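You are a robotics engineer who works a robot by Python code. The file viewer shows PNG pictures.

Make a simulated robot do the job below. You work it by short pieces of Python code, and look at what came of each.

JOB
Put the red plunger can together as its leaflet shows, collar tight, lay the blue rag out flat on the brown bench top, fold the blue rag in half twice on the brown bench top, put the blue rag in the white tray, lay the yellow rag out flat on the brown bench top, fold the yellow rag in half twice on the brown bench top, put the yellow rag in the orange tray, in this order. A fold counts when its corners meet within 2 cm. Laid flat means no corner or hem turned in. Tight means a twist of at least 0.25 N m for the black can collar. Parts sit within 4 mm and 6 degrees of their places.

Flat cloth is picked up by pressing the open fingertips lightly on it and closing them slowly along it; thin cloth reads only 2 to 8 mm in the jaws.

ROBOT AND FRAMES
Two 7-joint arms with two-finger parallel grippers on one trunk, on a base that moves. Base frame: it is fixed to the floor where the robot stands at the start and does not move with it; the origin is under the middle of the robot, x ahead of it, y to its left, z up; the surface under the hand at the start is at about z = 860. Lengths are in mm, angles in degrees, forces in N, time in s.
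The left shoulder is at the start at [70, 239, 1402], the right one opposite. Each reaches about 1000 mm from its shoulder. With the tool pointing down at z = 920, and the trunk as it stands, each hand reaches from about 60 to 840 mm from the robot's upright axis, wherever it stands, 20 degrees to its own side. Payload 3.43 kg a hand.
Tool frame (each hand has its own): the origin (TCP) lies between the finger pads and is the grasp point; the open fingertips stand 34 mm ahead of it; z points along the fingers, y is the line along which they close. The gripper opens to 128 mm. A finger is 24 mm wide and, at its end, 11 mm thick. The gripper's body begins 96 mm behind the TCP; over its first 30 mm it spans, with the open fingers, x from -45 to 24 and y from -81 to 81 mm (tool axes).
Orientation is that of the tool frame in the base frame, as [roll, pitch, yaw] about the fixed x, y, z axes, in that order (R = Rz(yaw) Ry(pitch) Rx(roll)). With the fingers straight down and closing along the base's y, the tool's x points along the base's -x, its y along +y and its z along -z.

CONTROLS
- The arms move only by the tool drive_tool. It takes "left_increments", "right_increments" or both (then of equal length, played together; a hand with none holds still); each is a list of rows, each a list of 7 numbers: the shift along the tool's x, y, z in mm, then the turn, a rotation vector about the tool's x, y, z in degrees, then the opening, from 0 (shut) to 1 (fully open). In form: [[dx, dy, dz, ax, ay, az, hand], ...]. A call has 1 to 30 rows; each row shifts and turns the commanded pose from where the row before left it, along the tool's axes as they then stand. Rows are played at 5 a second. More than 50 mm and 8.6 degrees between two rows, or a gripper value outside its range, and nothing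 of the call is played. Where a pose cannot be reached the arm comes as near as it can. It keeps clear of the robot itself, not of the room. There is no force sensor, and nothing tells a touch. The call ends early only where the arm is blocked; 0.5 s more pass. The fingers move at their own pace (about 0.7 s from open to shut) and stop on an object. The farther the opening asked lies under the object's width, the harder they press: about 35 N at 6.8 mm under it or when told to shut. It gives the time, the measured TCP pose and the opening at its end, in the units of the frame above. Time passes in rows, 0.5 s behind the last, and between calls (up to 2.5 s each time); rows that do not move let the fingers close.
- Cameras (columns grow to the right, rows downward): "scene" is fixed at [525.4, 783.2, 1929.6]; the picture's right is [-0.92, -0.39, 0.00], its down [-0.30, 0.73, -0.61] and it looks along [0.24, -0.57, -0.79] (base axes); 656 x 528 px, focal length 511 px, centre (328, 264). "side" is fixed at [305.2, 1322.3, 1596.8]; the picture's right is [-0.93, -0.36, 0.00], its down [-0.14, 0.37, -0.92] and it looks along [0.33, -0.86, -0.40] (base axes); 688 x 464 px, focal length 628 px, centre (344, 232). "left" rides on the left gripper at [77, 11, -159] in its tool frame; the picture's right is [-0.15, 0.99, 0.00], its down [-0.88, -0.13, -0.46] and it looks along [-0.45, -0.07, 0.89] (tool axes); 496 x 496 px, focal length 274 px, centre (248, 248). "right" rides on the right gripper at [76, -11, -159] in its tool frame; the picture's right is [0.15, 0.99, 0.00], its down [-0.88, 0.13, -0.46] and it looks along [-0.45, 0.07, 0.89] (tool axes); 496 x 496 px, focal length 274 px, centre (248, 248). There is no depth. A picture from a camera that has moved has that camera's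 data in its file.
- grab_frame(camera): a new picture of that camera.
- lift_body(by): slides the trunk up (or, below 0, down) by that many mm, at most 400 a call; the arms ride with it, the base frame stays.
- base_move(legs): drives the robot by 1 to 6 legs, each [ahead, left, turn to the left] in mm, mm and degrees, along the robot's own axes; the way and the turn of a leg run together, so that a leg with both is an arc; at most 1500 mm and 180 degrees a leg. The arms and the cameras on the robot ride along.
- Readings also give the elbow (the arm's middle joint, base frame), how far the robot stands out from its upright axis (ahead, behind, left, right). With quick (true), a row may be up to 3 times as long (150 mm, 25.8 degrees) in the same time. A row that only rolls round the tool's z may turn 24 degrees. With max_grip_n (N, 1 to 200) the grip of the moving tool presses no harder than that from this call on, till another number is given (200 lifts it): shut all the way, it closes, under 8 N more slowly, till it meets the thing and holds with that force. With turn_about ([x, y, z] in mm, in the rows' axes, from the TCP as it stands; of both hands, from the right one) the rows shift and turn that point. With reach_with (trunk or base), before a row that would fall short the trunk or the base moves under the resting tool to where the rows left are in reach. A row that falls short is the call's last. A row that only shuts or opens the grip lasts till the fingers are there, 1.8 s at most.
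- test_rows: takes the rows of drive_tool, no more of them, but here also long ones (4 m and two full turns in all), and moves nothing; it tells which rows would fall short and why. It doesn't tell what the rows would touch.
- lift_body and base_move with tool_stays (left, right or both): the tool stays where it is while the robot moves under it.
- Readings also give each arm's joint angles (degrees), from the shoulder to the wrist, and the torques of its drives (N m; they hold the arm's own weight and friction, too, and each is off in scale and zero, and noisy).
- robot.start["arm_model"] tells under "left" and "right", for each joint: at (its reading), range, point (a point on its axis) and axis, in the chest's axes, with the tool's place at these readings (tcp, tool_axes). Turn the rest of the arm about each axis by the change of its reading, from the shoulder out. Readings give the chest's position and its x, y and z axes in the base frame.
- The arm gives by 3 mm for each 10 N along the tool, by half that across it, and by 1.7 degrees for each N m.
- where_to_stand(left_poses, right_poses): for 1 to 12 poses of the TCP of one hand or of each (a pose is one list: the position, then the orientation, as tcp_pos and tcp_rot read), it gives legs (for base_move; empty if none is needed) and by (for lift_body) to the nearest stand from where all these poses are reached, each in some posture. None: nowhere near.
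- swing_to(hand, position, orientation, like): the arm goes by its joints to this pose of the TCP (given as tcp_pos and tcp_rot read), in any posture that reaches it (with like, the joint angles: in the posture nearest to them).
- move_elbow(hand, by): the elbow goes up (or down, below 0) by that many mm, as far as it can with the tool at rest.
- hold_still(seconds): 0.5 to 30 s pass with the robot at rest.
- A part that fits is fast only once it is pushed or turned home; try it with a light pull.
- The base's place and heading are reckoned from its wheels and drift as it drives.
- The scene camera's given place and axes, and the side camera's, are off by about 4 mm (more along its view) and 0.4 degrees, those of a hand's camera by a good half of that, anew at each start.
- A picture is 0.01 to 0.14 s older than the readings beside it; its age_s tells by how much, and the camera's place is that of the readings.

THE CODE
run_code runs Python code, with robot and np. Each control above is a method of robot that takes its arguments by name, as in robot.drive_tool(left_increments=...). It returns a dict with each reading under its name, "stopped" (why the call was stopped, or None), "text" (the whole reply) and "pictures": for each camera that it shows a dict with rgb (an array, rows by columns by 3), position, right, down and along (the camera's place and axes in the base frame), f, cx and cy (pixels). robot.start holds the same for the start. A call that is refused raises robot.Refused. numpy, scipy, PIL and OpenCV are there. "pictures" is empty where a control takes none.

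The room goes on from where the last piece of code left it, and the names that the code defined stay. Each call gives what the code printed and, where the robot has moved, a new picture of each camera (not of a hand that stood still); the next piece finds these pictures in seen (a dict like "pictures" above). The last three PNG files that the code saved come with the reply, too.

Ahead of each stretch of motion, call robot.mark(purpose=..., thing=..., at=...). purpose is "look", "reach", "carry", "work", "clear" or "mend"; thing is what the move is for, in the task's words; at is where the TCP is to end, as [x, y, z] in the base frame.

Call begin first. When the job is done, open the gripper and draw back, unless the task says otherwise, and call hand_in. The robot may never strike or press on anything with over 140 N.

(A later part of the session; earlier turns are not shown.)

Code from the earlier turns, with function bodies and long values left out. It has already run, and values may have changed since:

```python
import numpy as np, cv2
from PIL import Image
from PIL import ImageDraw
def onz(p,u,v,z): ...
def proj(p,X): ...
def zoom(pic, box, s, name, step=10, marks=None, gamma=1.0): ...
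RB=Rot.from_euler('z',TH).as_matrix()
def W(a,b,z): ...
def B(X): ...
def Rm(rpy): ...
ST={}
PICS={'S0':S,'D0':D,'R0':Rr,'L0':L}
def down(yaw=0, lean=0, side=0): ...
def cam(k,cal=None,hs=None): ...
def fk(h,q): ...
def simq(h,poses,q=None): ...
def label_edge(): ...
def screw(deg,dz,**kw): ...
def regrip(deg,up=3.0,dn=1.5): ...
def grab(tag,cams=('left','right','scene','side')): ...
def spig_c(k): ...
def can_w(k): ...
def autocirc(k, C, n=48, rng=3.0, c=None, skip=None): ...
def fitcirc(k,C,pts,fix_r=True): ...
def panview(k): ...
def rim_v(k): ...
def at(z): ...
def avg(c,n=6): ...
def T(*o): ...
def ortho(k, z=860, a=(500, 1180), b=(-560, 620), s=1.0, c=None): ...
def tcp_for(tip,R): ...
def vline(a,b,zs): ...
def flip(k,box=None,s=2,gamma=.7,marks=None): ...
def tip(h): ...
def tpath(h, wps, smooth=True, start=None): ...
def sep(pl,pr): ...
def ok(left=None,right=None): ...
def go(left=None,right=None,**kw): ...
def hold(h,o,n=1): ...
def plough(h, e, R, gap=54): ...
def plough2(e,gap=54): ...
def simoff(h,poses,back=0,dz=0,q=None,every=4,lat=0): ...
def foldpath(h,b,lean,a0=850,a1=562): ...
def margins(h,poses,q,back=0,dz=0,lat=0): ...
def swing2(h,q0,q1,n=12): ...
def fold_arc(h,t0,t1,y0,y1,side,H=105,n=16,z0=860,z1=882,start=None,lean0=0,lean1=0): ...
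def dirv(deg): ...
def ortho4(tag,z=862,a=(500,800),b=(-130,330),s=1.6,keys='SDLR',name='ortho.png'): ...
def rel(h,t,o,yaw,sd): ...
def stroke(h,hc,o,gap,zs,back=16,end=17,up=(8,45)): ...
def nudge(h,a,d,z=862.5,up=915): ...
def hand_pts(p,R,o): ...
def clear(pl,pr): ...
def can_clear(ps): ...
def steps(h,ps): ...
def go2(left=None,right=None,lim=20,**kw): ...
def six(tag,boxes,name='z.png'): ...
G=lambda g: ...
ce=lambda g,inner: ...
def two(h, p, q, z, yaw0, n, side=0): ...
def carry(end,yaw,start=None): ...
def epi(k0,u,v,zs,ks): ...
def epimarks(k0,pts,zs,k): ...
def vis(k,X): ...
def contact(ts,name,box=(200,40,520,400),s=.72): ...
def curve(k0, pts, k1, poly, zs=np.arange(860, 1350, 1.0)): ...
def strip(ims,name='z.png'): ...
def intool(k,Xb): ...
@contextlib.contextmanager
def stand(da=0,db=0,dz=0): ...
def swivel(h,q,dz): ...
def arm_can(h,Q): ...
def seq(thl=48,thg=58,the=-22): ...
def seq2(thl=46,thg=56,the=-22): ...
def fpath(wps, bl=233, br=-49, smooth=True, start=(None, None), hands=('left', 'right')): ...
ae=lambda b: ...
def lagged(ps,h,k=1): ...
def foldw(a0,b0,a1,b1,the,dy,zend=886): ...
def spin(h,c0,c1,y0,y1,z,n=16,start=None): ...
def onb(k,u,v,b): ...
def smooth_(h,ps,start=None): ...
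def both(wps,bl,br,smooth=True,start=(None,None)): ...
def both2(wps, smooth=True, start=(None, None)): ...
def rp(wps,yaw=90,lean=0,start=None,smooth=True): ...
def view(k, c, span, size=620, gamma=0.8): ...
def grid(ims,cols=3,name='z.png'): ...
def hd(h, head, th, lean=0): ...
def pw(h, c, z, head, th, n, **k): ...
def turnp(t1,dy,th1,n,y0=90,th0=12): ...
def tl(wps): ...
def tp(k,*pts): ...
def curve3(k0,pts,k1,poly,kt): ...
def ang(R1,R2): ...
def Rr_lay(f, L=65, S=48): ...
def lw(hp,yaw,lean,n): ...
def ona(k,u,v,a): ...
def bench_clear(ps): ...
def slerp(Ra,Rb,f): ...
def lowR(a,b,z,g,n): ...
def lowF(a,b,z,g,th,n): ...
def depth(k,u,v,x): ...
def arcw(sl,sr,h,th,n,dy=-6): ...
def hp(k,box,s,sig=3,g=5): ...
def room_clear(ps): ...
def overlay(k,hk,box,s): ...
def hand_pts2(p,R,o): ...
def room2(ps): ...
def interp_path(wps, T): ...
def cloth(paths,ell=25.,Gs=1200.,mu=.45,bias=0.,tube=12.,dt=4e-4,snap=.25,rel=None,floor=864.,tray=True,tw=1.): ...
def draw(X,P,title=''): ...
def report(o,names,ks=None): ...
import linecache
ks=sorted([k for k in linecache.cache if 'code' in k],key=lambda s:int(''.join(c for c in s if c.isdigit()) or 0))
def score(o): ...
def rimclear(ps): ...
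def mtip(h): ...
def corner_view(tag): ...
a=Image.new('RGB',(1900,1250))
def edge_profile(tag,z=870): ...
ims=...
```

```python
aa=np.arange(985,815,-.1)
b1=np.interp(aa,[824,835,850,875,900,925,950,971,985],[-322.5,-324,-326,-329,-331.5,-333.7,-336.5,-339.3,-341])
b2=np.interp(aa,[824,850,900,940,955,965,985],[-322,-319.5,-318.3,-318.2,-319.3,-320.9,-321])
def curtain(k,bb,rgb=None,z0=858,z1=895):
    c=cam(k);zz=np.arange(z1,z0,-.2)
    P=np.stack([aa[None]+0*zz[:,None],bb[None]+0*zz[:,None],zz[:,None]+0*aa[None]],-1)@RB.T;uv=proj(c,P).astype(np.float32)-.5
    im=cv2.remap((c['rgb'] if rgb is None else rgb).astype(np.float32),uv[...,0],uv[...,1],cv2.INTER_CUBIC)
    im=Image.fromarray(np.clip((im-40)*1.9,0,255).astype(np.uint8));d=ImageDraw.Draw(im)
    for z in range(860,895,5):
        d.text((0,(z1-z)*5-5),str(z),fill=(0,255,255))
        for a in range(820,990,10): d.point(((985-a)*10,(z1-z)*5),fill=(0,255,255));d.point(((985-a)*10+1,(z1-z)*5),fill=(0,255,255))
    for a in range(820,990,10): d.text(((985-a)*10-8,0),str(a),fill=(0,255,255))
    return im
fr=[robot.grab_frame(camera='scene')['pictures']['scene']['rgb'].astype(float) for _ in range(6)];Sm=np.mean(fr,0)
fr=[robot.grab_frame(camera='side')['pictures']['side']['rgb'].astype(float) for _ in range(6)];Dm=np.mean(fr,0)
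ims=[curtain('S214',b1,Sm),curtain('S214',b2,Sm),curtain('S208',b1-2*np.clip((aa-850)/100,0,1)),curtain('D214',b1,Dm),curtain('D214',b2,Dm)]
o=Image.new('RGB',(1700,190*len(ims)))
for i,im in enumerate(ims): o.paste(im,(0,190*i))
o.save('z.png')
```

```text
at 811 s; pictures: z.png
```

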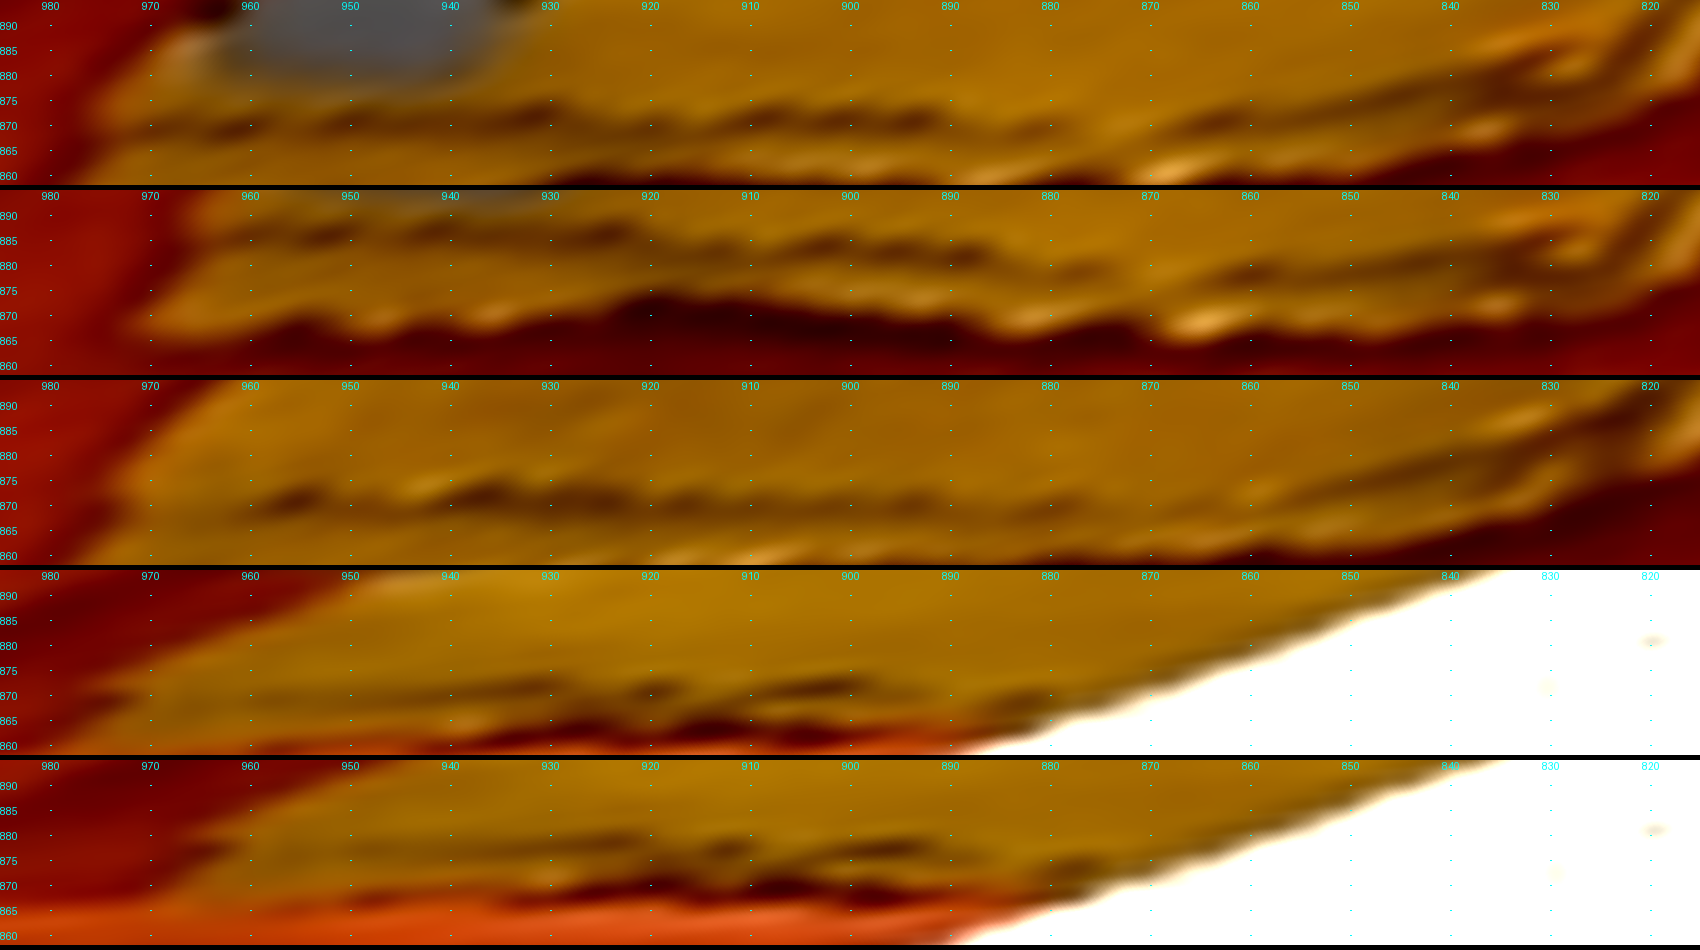

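```python
ims=[ortho(k,862,a=(560,900),b=(-130,330),s=1.9) for k in('S183','L183')]+[ortho(k,862,a=(460,840),b=(-30,240),s=1.7) for k in('S184','L184','R184')]
o=Image.new('RGB',(1800,1320));o.paste(ims[0],(0,0));o.paste(ims[1],(900,0))
for i in range(3): o.paste(ims[2+i],(i*470,660))
o.save('z.png')
# silhouette rays that graze the fold, in the plane a=const
def ymask(k):
    im=PICS[k]['rgb'].astype(float);return ((im[...,1]/(im[...,0]+1)>.6)&(im[...,2]/(im[...,0]+1)<.5)).astype(np.float32)
def carve(keys,a,b=(-500,-300),z=(858,900),s=6):
    bb,zz=np.meshgrid(np.arange(b[1],b[0],-1/s),np.arange(z[1],z[0],-1/s));P=np.stack([a+0*bb,bb,zz],-1)@RB.T;out=[]
    for k in keys:
        uv=proj(cam(k),P).astype(np.float32)-.5;out.append(cv2.remap(ymask(k),uv[...,0],uv[...,1],cv2.INTER_LINEAR,borderValue=1))
    return np.array(out)
rows=[]
for a in(955,920,880):
    M=carve(['R208','R209','R210','S208','S214','D214'],a,b=(-500,-400))
    im=np.stack([M[:3].min(0),M[3:5].max(0),M[5]],-1)*200;im=Image.fromarray(im.astype(np.uint8));d=ImageDraw.Draw(im)
    for b in range(-490,-400,10): d.text(((-400-b)*6-10,0),str(b),fill=(255,0,255))
    for z in range(860,900,5): d.text((0,(900-z)*6-5),str(z),fill=(255,0,255))
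    rows.append(im)
grid(rows,3,'z2.png')
```

```text
at 811 s; pictures: z.png, z2.png
```

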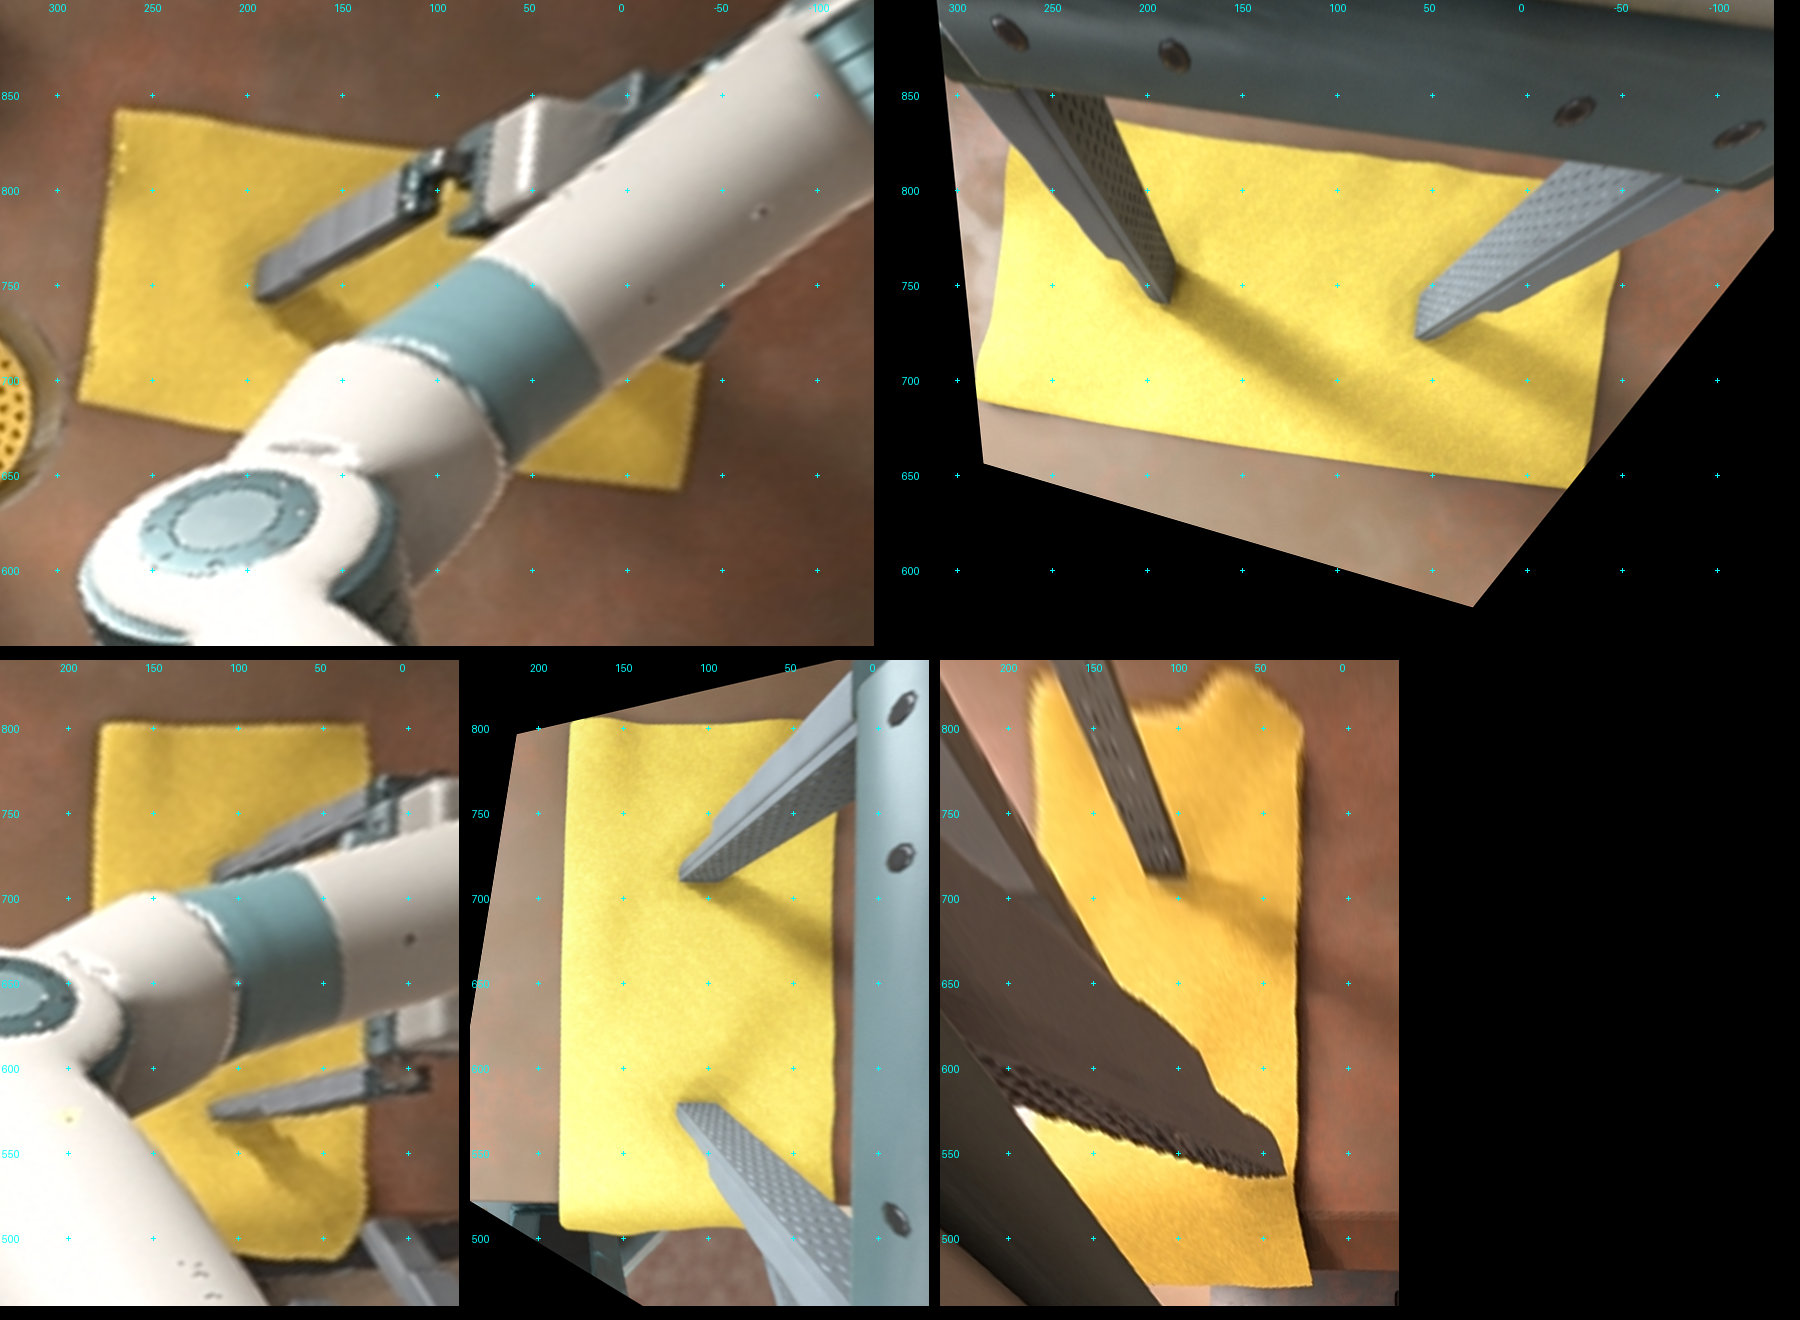

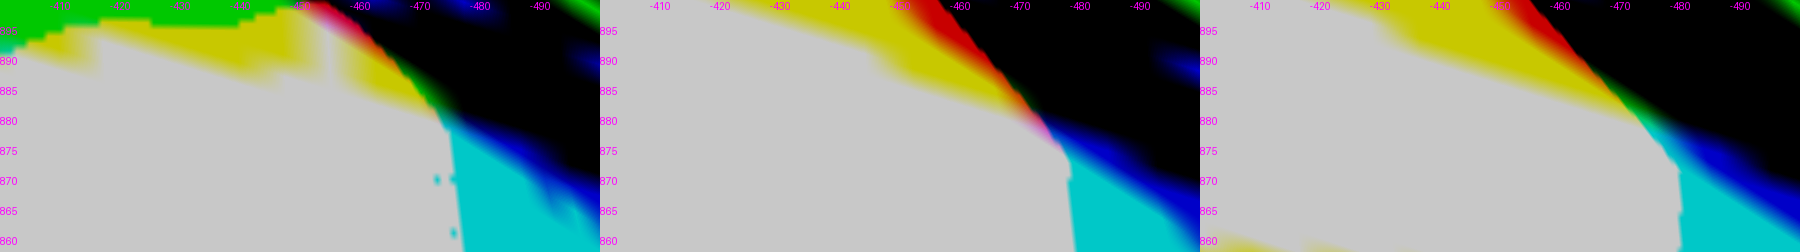

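```python
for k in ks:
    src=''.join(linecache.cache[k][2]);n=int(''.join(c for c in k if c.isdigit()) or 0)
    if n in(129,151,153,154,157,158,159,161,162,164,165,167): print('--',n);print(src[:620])
ims=[]
for t in range(76,94):
    for c in 'RL':
        if c+str(t) in PICS:
            im=Image.fromarray(PICS[c+str(t)]['rgb'][40:340,100:400]);ImageDraw.Draw(im).text((3,3),c+str(t),fill=(255,255,0));ims.append(im)
print(len(ims));grid(ims,6,'z.png')
```

```text
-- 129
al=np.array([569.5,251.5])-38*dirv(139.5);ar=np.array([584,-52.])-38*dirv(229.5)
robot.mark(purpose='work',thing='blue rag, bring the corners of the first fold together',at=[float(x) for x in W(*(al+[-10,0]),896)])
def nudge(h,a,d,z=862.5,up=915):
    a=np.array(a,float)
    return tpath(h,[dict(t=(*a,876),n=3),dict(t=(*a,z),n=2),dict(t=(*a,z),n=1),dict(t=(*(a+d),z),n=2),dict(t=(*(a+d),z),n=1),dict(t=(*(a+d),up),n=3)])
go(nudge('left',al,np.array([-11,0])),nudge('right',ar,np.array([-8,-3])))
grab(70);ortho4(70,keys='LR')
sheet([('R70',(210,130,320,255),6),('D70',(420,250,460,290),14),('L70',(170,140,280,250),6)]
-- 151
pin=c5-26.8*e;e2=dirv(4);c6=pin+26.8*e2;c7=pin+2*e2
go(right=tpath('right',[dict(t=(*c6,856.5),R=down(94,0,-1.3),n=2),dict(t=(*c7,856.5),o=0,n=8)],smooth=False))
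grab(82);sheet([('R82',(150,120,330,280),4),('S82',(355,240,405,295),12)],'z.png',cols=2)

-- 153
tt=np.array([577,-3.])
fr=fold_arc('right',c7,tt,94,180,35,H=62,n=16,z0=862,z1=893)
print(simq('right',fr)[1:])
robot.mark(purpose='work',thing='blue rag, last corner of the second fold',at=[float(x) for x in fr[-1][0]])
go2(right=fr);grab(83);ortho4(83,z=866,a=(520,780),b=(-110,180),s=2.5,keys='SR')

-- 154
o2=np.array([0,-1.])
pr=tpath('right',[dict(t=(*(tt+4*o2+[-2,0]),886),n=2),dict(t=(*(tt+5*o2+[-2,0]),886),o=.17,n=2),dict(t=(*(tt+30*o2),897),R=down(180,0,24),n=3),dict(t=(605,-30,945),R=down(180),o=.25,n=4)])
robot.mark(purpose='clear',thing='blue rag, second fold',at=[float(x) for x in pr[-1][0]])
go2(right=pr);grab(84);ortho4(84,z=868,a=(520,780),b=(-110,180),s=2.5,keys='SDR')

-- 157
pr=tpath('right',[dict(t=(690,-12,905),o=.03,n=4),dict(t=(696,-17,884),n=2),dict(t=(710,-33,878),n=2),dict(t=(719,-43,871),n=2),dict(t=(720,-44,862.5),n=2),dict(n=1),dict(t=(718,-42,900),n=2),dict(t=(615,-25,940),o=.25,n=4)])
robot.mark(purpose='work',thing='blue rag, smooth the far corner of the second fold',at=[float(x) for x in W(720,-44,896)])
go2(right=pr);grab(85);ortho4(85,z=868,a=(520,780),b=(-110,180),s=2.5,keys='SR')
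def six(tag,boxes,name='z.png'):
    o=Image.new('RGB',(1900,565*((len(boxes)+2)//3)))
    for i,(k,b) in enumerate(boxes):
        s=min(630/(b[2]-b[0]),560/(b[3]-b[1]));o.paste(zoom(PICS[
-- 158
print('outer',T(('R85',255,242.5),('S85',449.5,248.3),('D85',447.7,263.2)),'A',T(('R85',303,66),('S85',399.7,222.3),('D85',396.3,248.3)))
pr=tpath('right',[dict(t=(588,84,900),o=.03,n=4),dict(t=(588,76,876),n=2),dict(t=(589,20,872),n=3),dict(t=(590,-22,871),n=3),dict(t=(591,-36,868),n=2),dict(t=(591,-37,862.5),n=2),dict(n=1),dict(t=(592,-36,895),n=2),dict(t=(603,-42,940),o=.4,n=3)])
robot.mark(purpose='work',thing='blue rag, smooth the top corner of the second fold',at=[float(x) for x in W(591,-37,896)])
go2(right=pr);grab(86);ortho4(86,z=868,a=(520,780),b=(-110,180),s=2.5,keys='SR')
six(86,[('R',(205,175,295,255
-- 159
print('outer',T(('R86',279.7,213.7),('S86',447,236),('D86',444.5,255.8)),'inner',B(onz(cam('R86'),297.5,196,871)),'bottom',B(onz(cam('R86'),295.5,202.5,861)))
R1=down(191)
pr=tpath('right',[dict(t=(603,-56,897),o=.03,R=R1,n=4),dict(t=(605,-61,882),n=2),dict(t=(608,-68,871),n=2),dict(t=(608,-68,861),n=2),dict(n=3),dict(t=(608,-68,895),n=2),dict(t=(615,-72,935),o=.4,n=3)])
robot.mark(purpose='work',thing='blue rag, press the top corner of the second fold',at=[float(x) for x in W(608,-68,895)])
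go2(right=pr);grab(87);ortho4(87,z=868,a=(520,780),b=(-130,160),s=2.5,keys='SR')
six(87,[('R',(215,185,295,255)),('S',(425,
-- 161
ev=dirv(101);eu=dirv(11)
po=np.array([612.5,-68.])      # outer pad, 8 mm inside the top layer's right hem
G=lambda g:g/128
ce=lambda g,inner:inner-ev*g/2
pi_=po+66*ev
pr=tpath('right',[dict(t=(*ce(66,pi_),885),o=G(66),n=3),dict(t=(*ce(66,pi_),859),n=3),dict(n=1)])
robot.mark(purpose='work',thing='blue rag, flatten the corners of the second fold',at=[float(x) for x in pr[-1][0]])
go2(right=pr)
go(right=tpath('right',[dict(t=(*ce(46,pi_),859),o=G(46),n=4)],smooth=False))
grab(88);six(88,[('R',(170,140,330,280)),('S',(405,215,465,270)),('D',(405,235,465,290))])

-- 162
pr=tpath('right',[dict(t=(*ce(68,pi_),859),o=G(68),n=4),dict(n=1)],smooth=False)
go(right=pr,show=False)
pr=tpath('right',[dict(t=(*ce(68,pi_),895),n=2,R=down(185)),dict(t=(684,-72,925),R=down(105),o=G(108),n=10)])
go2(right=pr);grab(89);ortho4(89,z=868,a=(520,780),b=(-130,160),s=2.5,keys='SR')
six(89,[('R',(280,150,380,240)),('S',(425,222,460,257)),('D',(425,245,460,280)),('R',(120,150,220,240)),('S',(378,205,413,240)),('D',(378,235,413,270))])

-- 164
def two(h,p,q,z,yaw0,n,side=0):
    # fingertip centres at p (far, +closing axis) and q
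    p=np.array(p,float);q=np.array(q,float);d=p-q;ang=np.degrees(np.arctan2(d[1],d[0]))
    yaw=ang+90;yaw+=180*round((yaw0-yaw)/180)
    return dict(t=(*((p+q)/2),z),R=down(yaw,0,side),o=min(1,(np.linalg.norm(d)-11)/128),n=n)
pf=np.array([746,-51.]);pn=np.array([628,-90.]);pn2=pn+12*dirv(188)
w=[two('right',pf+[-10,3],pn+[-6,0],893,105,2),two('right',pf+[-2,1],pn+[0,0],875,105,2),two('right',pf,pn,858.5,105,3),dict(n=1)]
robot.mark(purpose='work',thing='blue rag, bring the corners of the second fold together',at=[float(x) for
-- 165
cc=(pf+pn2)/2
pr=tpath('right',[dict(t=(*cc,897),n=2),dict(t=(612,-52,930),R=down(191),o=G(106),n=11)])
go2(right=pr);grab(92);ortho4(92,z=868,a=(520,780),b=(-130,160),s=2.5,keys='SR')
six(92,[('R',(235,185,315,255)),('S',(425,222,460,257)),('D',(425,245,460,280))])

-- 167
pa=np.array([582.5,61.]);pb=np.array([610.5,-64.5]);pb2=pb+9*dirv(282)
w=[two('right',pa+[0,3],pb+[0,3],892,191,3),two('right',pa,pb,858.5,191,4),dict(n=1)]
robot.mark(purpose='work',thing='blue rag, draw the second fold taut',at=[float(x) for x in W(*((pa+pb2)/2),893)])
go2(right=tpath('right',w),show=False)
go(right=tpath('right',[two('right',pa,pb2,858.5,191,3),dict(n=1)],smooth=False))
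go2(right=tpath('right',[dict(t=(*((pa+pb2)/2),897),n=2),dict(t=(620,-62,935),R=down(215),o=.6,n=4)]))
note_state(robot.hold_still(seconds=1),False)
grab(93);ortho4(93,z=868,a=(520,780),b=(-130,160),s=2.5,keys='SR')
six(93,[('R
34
at 811 s; pictures: z.png
```

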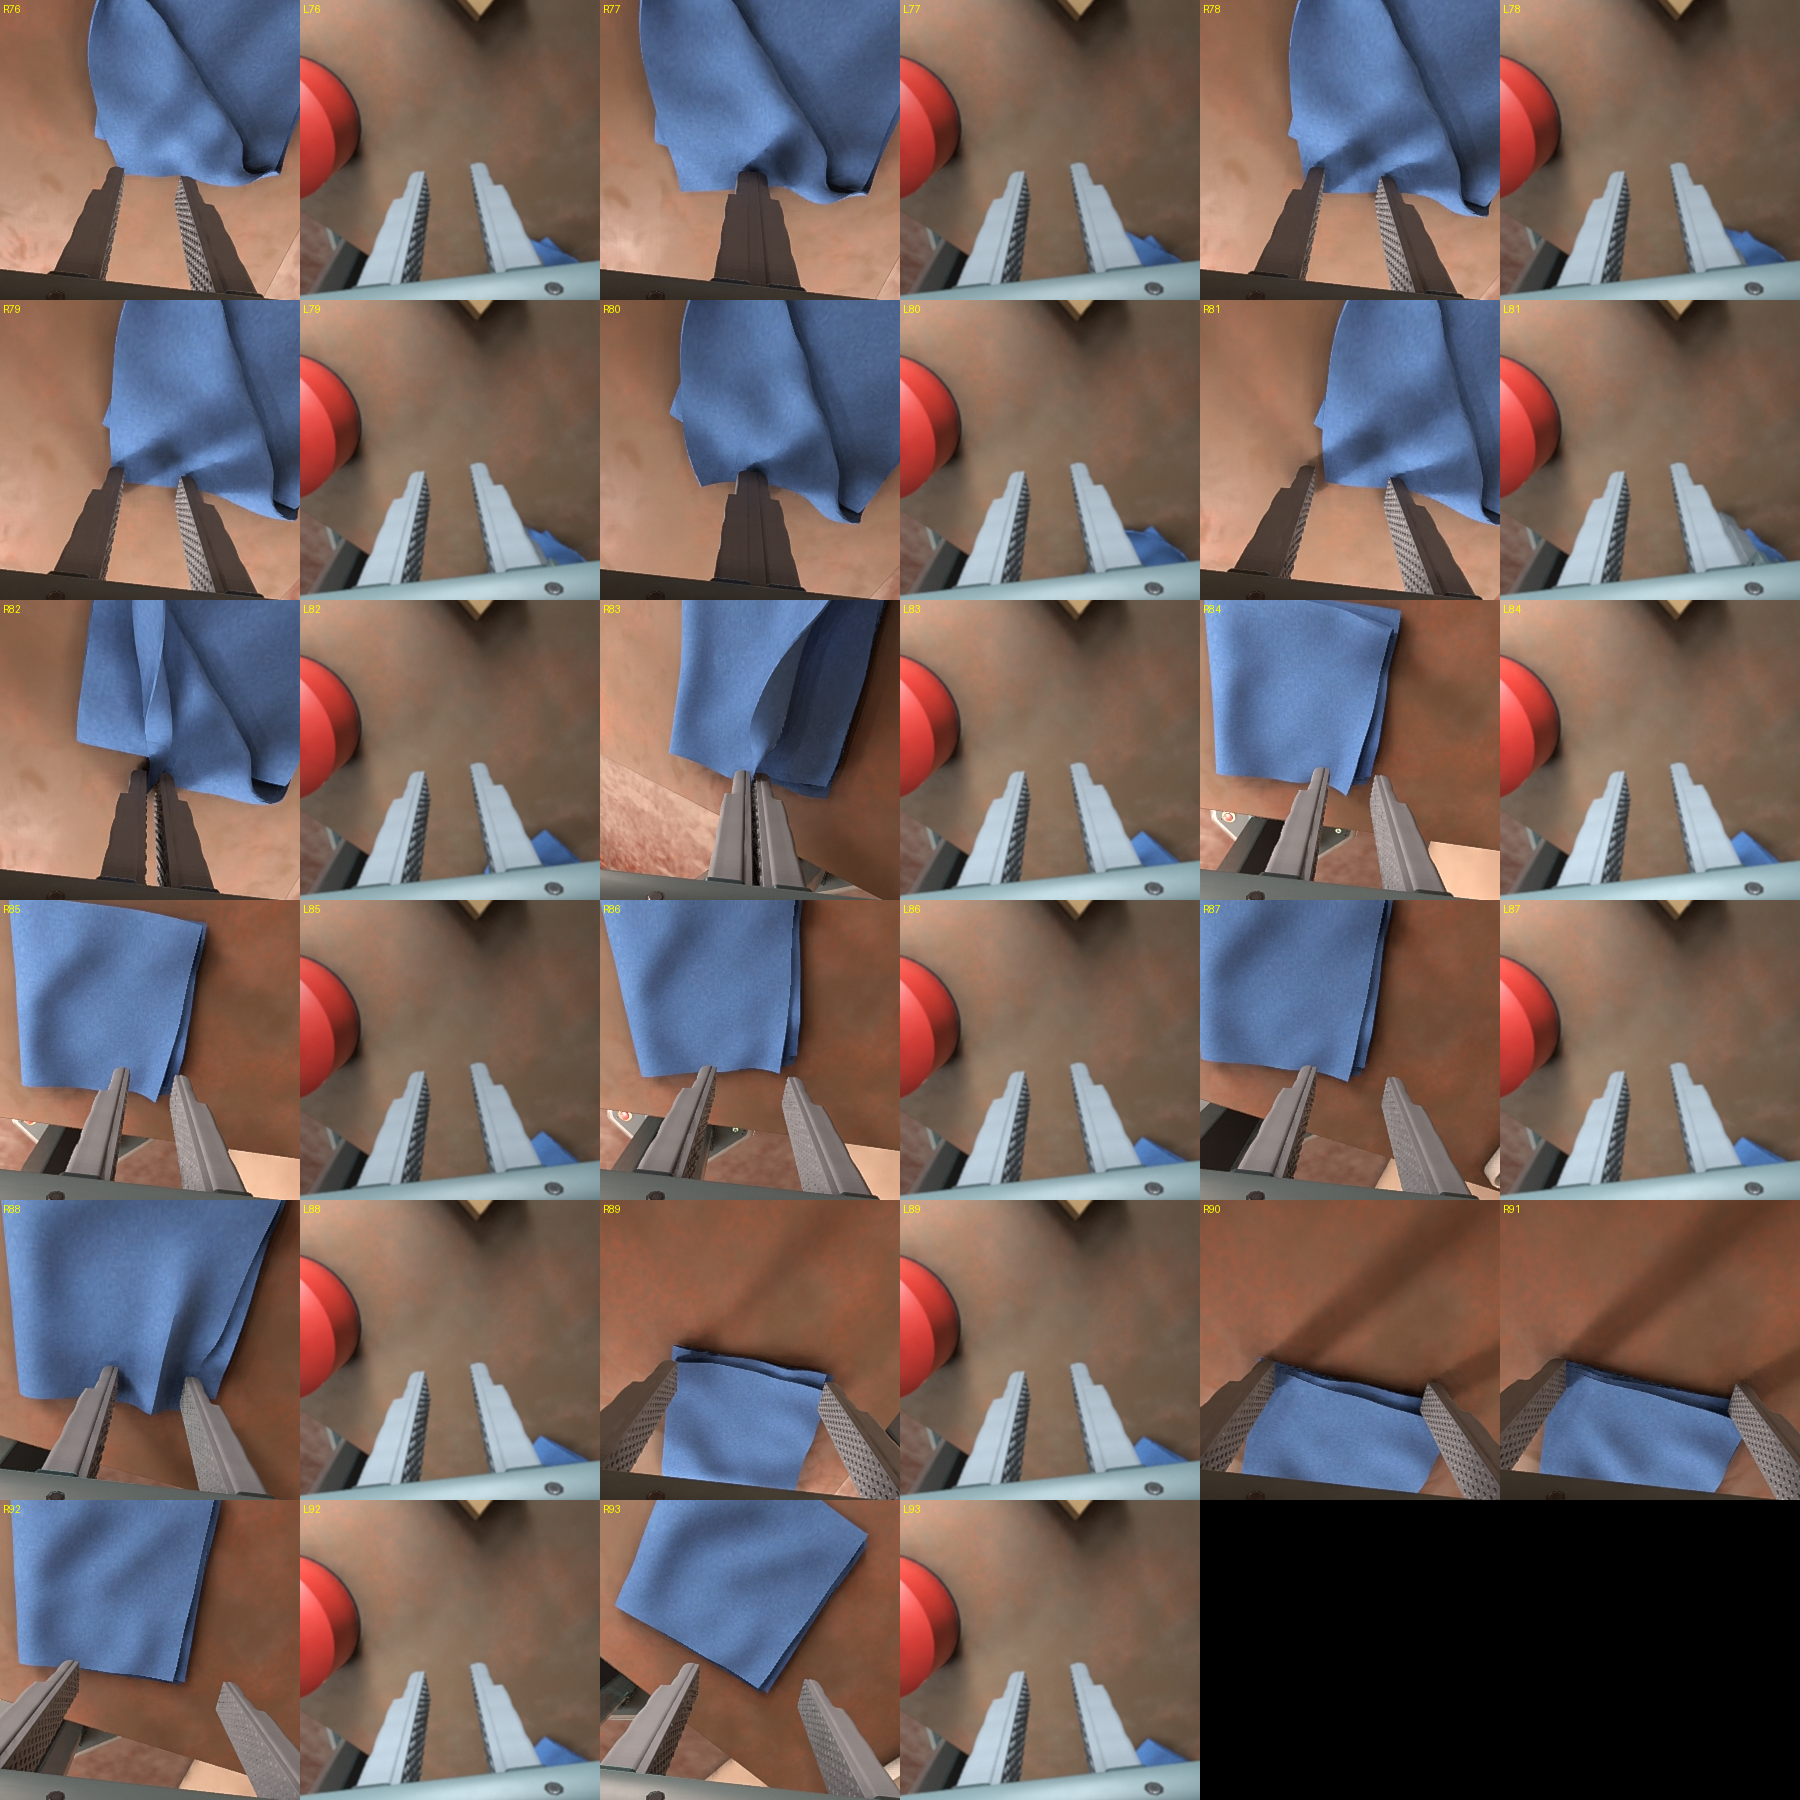

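```python
R24=down(0,24,0)
p=tpath('right',[dict(t=(945,-395,912),R=down(0,22,0),o=G(100),n=3),dict(t=(960,-432,900),R=R24,o=G(108),n=3),dict(t=(961,-433,891),n=2)])
p_=tpath('right',[dict(t=(961,-425,884),n=2),dict(t=(961,-411,871),n=3)],start=p[-1])
Q,e,m=simq('right',p+p_);eb=np.array([B(fk('right',x)[2][3]) for x in Q]);print(round(e,1),m,eb[:,1].round(),Q[:,3].round())
print(room2(p+p_),ok(None,p+p_))
assert min(room2(p+p_)[0])>12 and room2(p+p_)[1]>20 and ok(None,p+p_)
robot.mark(purpose='mend',thing='yellow rag: draw its fold taut so the corners meet',at=[float(x) for x in p_[-1][0]])
r=go2(None,p)
grab(215)
print(mtip('right'))
a=Image.new('RGB',(1900,900))
a.paste(zoom(PICS['R215'],(100,100,400,280),3.3,None,gamma=.7),(0,0))
a.paste(ortho('R215',873,a=(820,1010),b=(-510,-300),s=4.2),(1000,0))
a.paste(zoom(PICS['S215'],(360,100,420,150),6,None,gamma=.7),(0,600))
a.save('z.png')
```

```text
15.9 [101.  51.  92.   1.  91.  46. 136.] [-327. -328. -327. -322. -312. -298. -281. -264. -264. -263. -261. -250.
 -241. -236. -234.] [52. 48. 44. 40. 34. 26. 17. 10. 10. 10. 10.  5.  3.  3.  3.]
NOT PLAYED: right hand would fall short: row 8 (row 8: the arm is stretched; short by 5.0 mm and 0.0 degrees; another posture of the arm reaches the last pose; with reach_with the robot looks for a place from which the rows are in reach)
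([44, 47, 49, 50, 50, 50, 50, 52, 52, 53, 55, 56, 58, 60, 61], 39) False
NOT PLAYED: right hand would fall short: row 8 (row 8: the arm is stretched; short by 5.0 mm and 0.0 degrees; another posture of the arm reaches the last pose; with reach_with the robot looks for a place from which the rows are in reach)
Traceback (most recent call last):
  File "code411", line 6, in <module>
    assert min(room2(p+p_)[0])>12 and room2(p+p_)[1]>20 and ok(None,p+p_)
           ^^^^^^^^^^^^^^^^^^^^^^^^^^^^^^^^^^^^^^^^^^^^^^^^^^^^^^^^^^^^^^
AssertionError
at 811 s; pictures: scene, side
```

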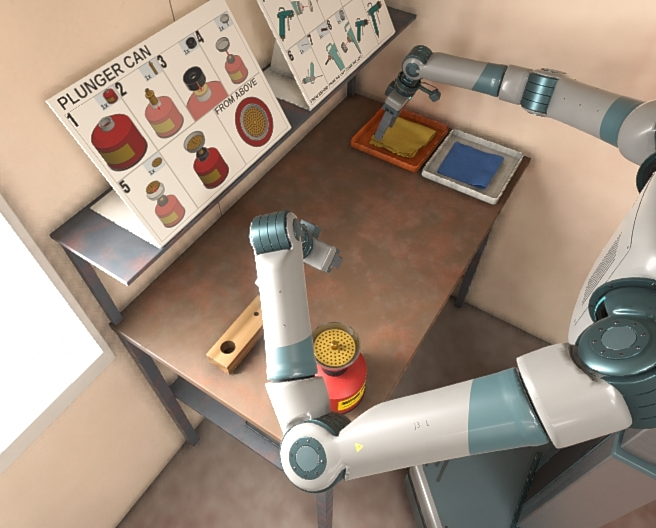

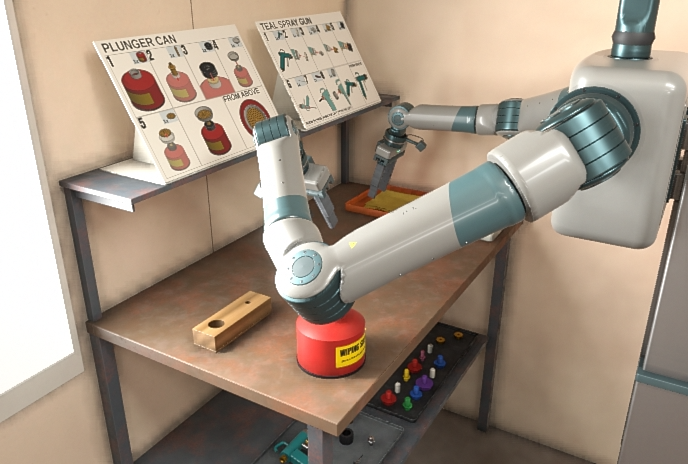

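```python
R30=down(0,30,0)
p=tpath('right',[dict(t=(945,-395,913),R=down(0,26,0),o=G(100),n=3),dict(t=(960,-431,902),R=R30,o=G(108),n=3),dict(t=(961,-432,893),n=2)])
p_=tpath('right',[dict(t=(961,-424,885),n=2),dict(t=(961,-410,872),n=3)],start=p[-1])
Q,e,m=simq('right',p+p_);eb=np.array([B(fk('right',x)[2][3]) for x in Q]);print(round(e,1),m,eb[:,1].round(),Q[:,3].round())
print(room2(p+p_))
assert min(room2(p+p_)[0])>12 and room2(p+p_)[1]>20 and ok(None,p+p_) and e<1
robot.mark(purpose='mend',thing='yellow rag: draw its fold taut so the corners meet',at=[float(x) for x in p_[-1][0]])
r=go2(None,p)
grab(215)
print(mtip('right'))
def wide_view(tag,z=872):
    a=Image.new('RGB',(1900,900))
    a.paste(zoom(PICS['R%d'%tag],(100,100,400,280),3.3,None,gamma=.7),(0,0))
    a.paste(ortho('R%d'%tag,z,a=(820,1010),b=(-510,-300),s=4.2),(1000,0))
    a.paste(zoom(PICS['S%d'%tag],(360,100,420,150),6,None,gamma=.7),(0,600))
    a.paste(zoom(PICS['D%d'%tag],(350,175,420,220),6.6,None,gamma=.7),(400,600))
    a.save('z.png')
wide_view(215)
```

```text
0.2 [110.  64.  92.  32.  93.  47. 153.] [-330. -336. -340. -340. -336. -331. -326. -323. -321. -320. -320. -319.
 -318. -318. -317.] [53. 51. 50. 47. 43. 39. 36. 34. 34. 34. 35. 35. 36. 36. 37.]
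([47, 55, 63, 68, 70, 73, 75, 77, 78, 79, 81, 83, 85, 88, 89], 40)
clear 543 can 107 [(np.float64(21.1), np.float64(3.0))]
t 813.4 stopped None
  left [791.0, 180.5, 1109.3] bench [ 750.4  308.6 1109.3] [-179.9, 34.5, 81.0] gap 50.0 q [53.1, 35.1, -41.9, 104.3, 85.0, -90.3, -34.1] elb [ 529.  654. 1158.]
  right [861.8, -583.4, 922.5] bench [ 946.3 -433.2  922.5] [179.8, 30.3, 170.8] gap 107.8 q [58.4, 42.3, -49.5, 33.5, 72.8, -51.4, -19.7] elb [ 513. -320. 1200.]
  err right [ 2.3 -1.2  0.1] [ 0.17 -0.3   0.4 ] tq [27.29, 13.92, 4.95, 4.05, -0.06, 0.94, -0.04]
[ 963.4 -433.   893.1]
at 813 s; pictures: scene, right, side, z.png
```

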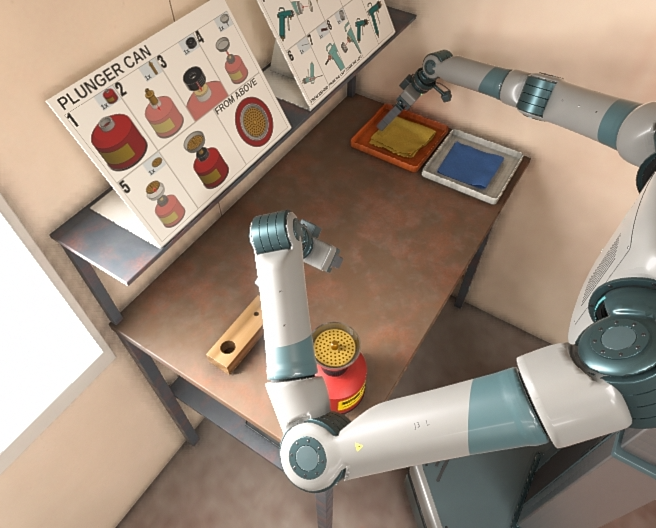

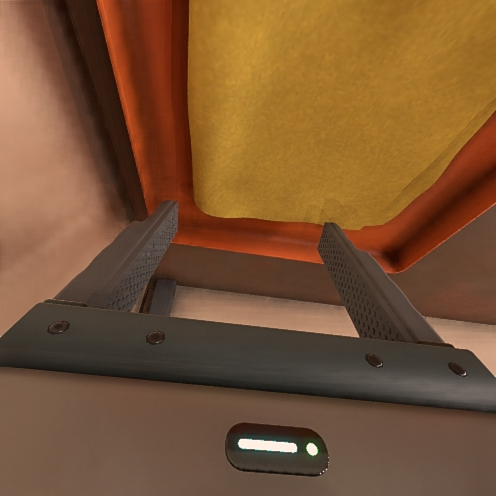

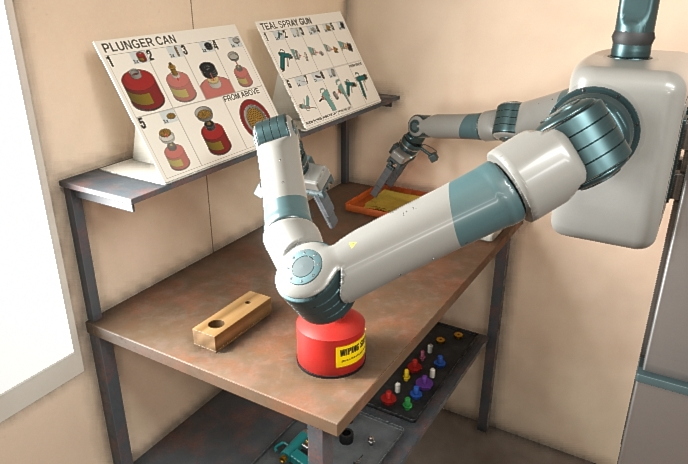

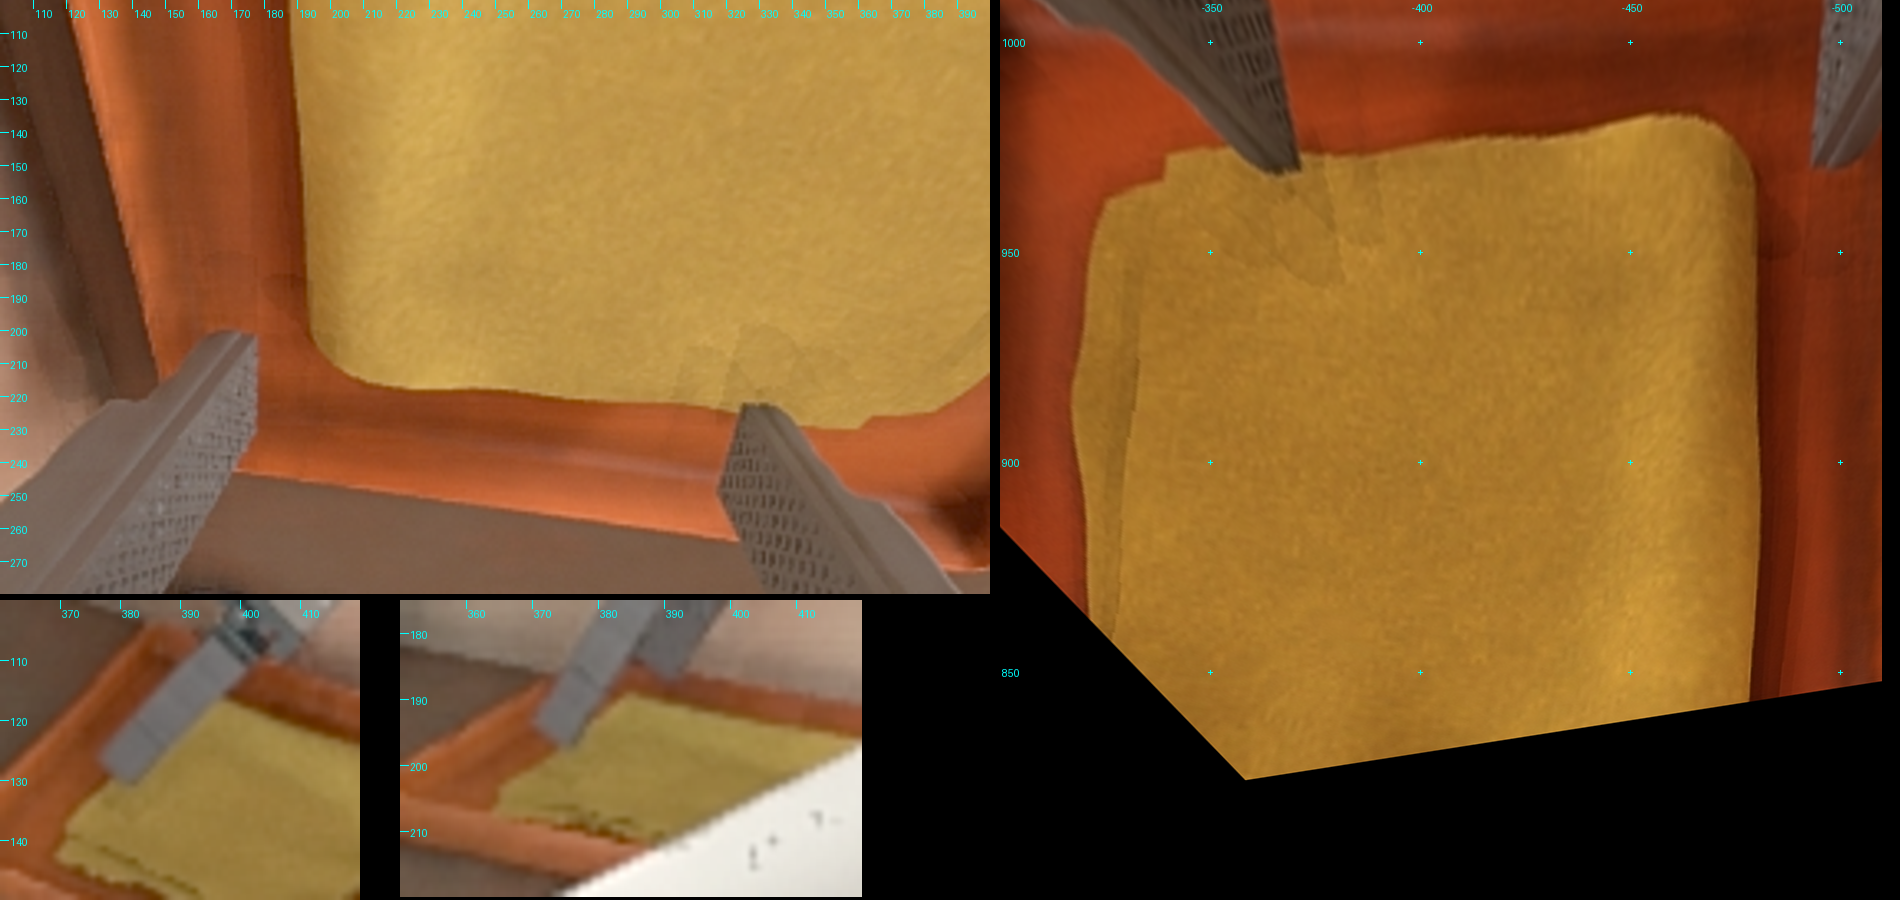

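```python
c1=T(('R215',360,229.8),('R214',240.7,229.7));c2=T(('R215',383.5,224.5),('R214',260.7,224.8));print(c1,c2,np.linalg.norm(c1[0]-c2[0]))
def fing(h='right'):
    p=np.array(ST[h+'_tcp_pos']);R=Rm(ST[h+'_tcp_rot']);g=ST[h+'_finger_gap']/2
    return [B(p+R@np.array([12,s*g,34])) for s in(1,-1)]
print(fing())
print([proj(cam('R215'),W(*f)) for f in fing()])
zoom(PICS['R215'],(340,195,410,245),14,'z.png',gamma=.7)
```

```text
(array([ 973.7, -339.2,  871.3]), [0.0, 0.0]) (array([ 968.1, -320.4,  866.5]), [0.0, 0.0]) 20.195048898182947
[array([ 952.7, -379.1,  887.3]), array([ 953.4, -486.9,  886.9])]
[array([325.42096768, 223.14326594]), array([180.05847273, 202.41123564])]
at 813 s; pictures: z.png
```

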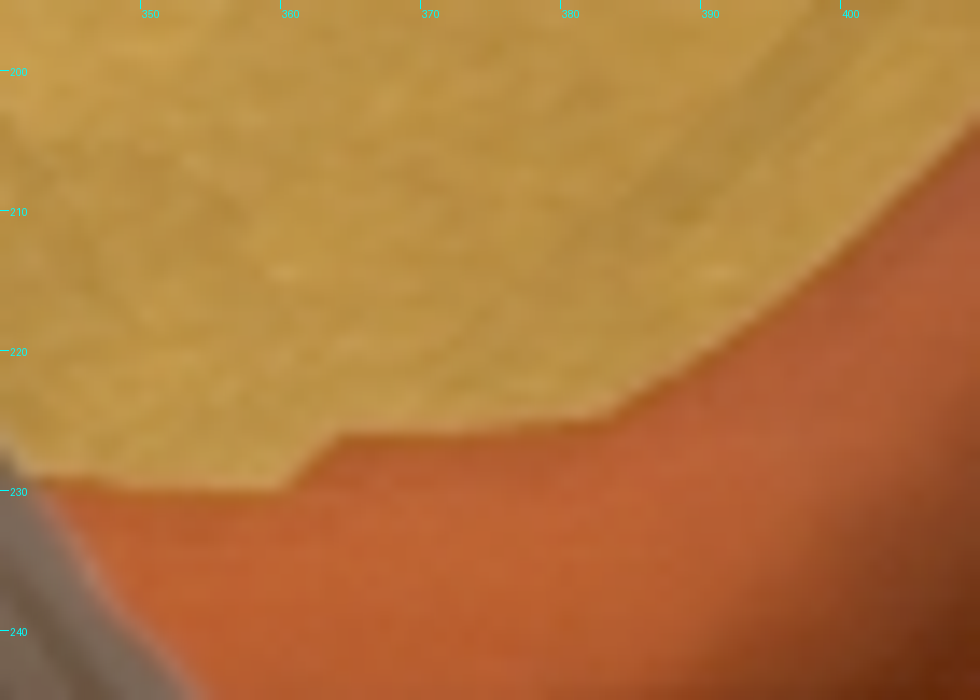

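```python
p=tpath('right',[dict(t=(961,-429.5,886),n=2),dict(t=(961,-423,884),n=2),dict(t=(961,-416,881.5),n=2),dict(t=(961,-413,879.3),n=1)])
r=go2(None,p)
grab(216)
print(fing())
wide_view(216)
```

```text
clear 614 can 107 [(np.float64(3.7), np.float64(0.0))]
t 815.5 stopped None
  left [791.1, 180.7, 1109.2] bench [ 750.4  308.8 1109.2] [-179.9, 34.5, 81.0] gap 50.0 q [53.1, 35.1, -41.9, 104.3, 85.0, -90.3, -34.2] elb [ 529.  654. 1158.]
  right [863.8, -563.8, 908.1] bench [ 945.  -413.5  908.1] [180.0, 30.2, 170.9] gap 107.8 q [56.2, 42.5, -50.0, 37.7, 70.8, -50.3, -15.1] elb [ 501. -324. 1188.]
  err right [ 1.  -0.5 -0.6] [ 0.  -0.2  0.4] tq [26.38, 13.36, 5.9, 3.54, 0.02, 0.89, -0.11]
[array([ 951.4, -359.6,  872.7]), array([ 952.1, -467.4,  872.7])]
at 815 s; pictures: scene, right, side, z.png
```

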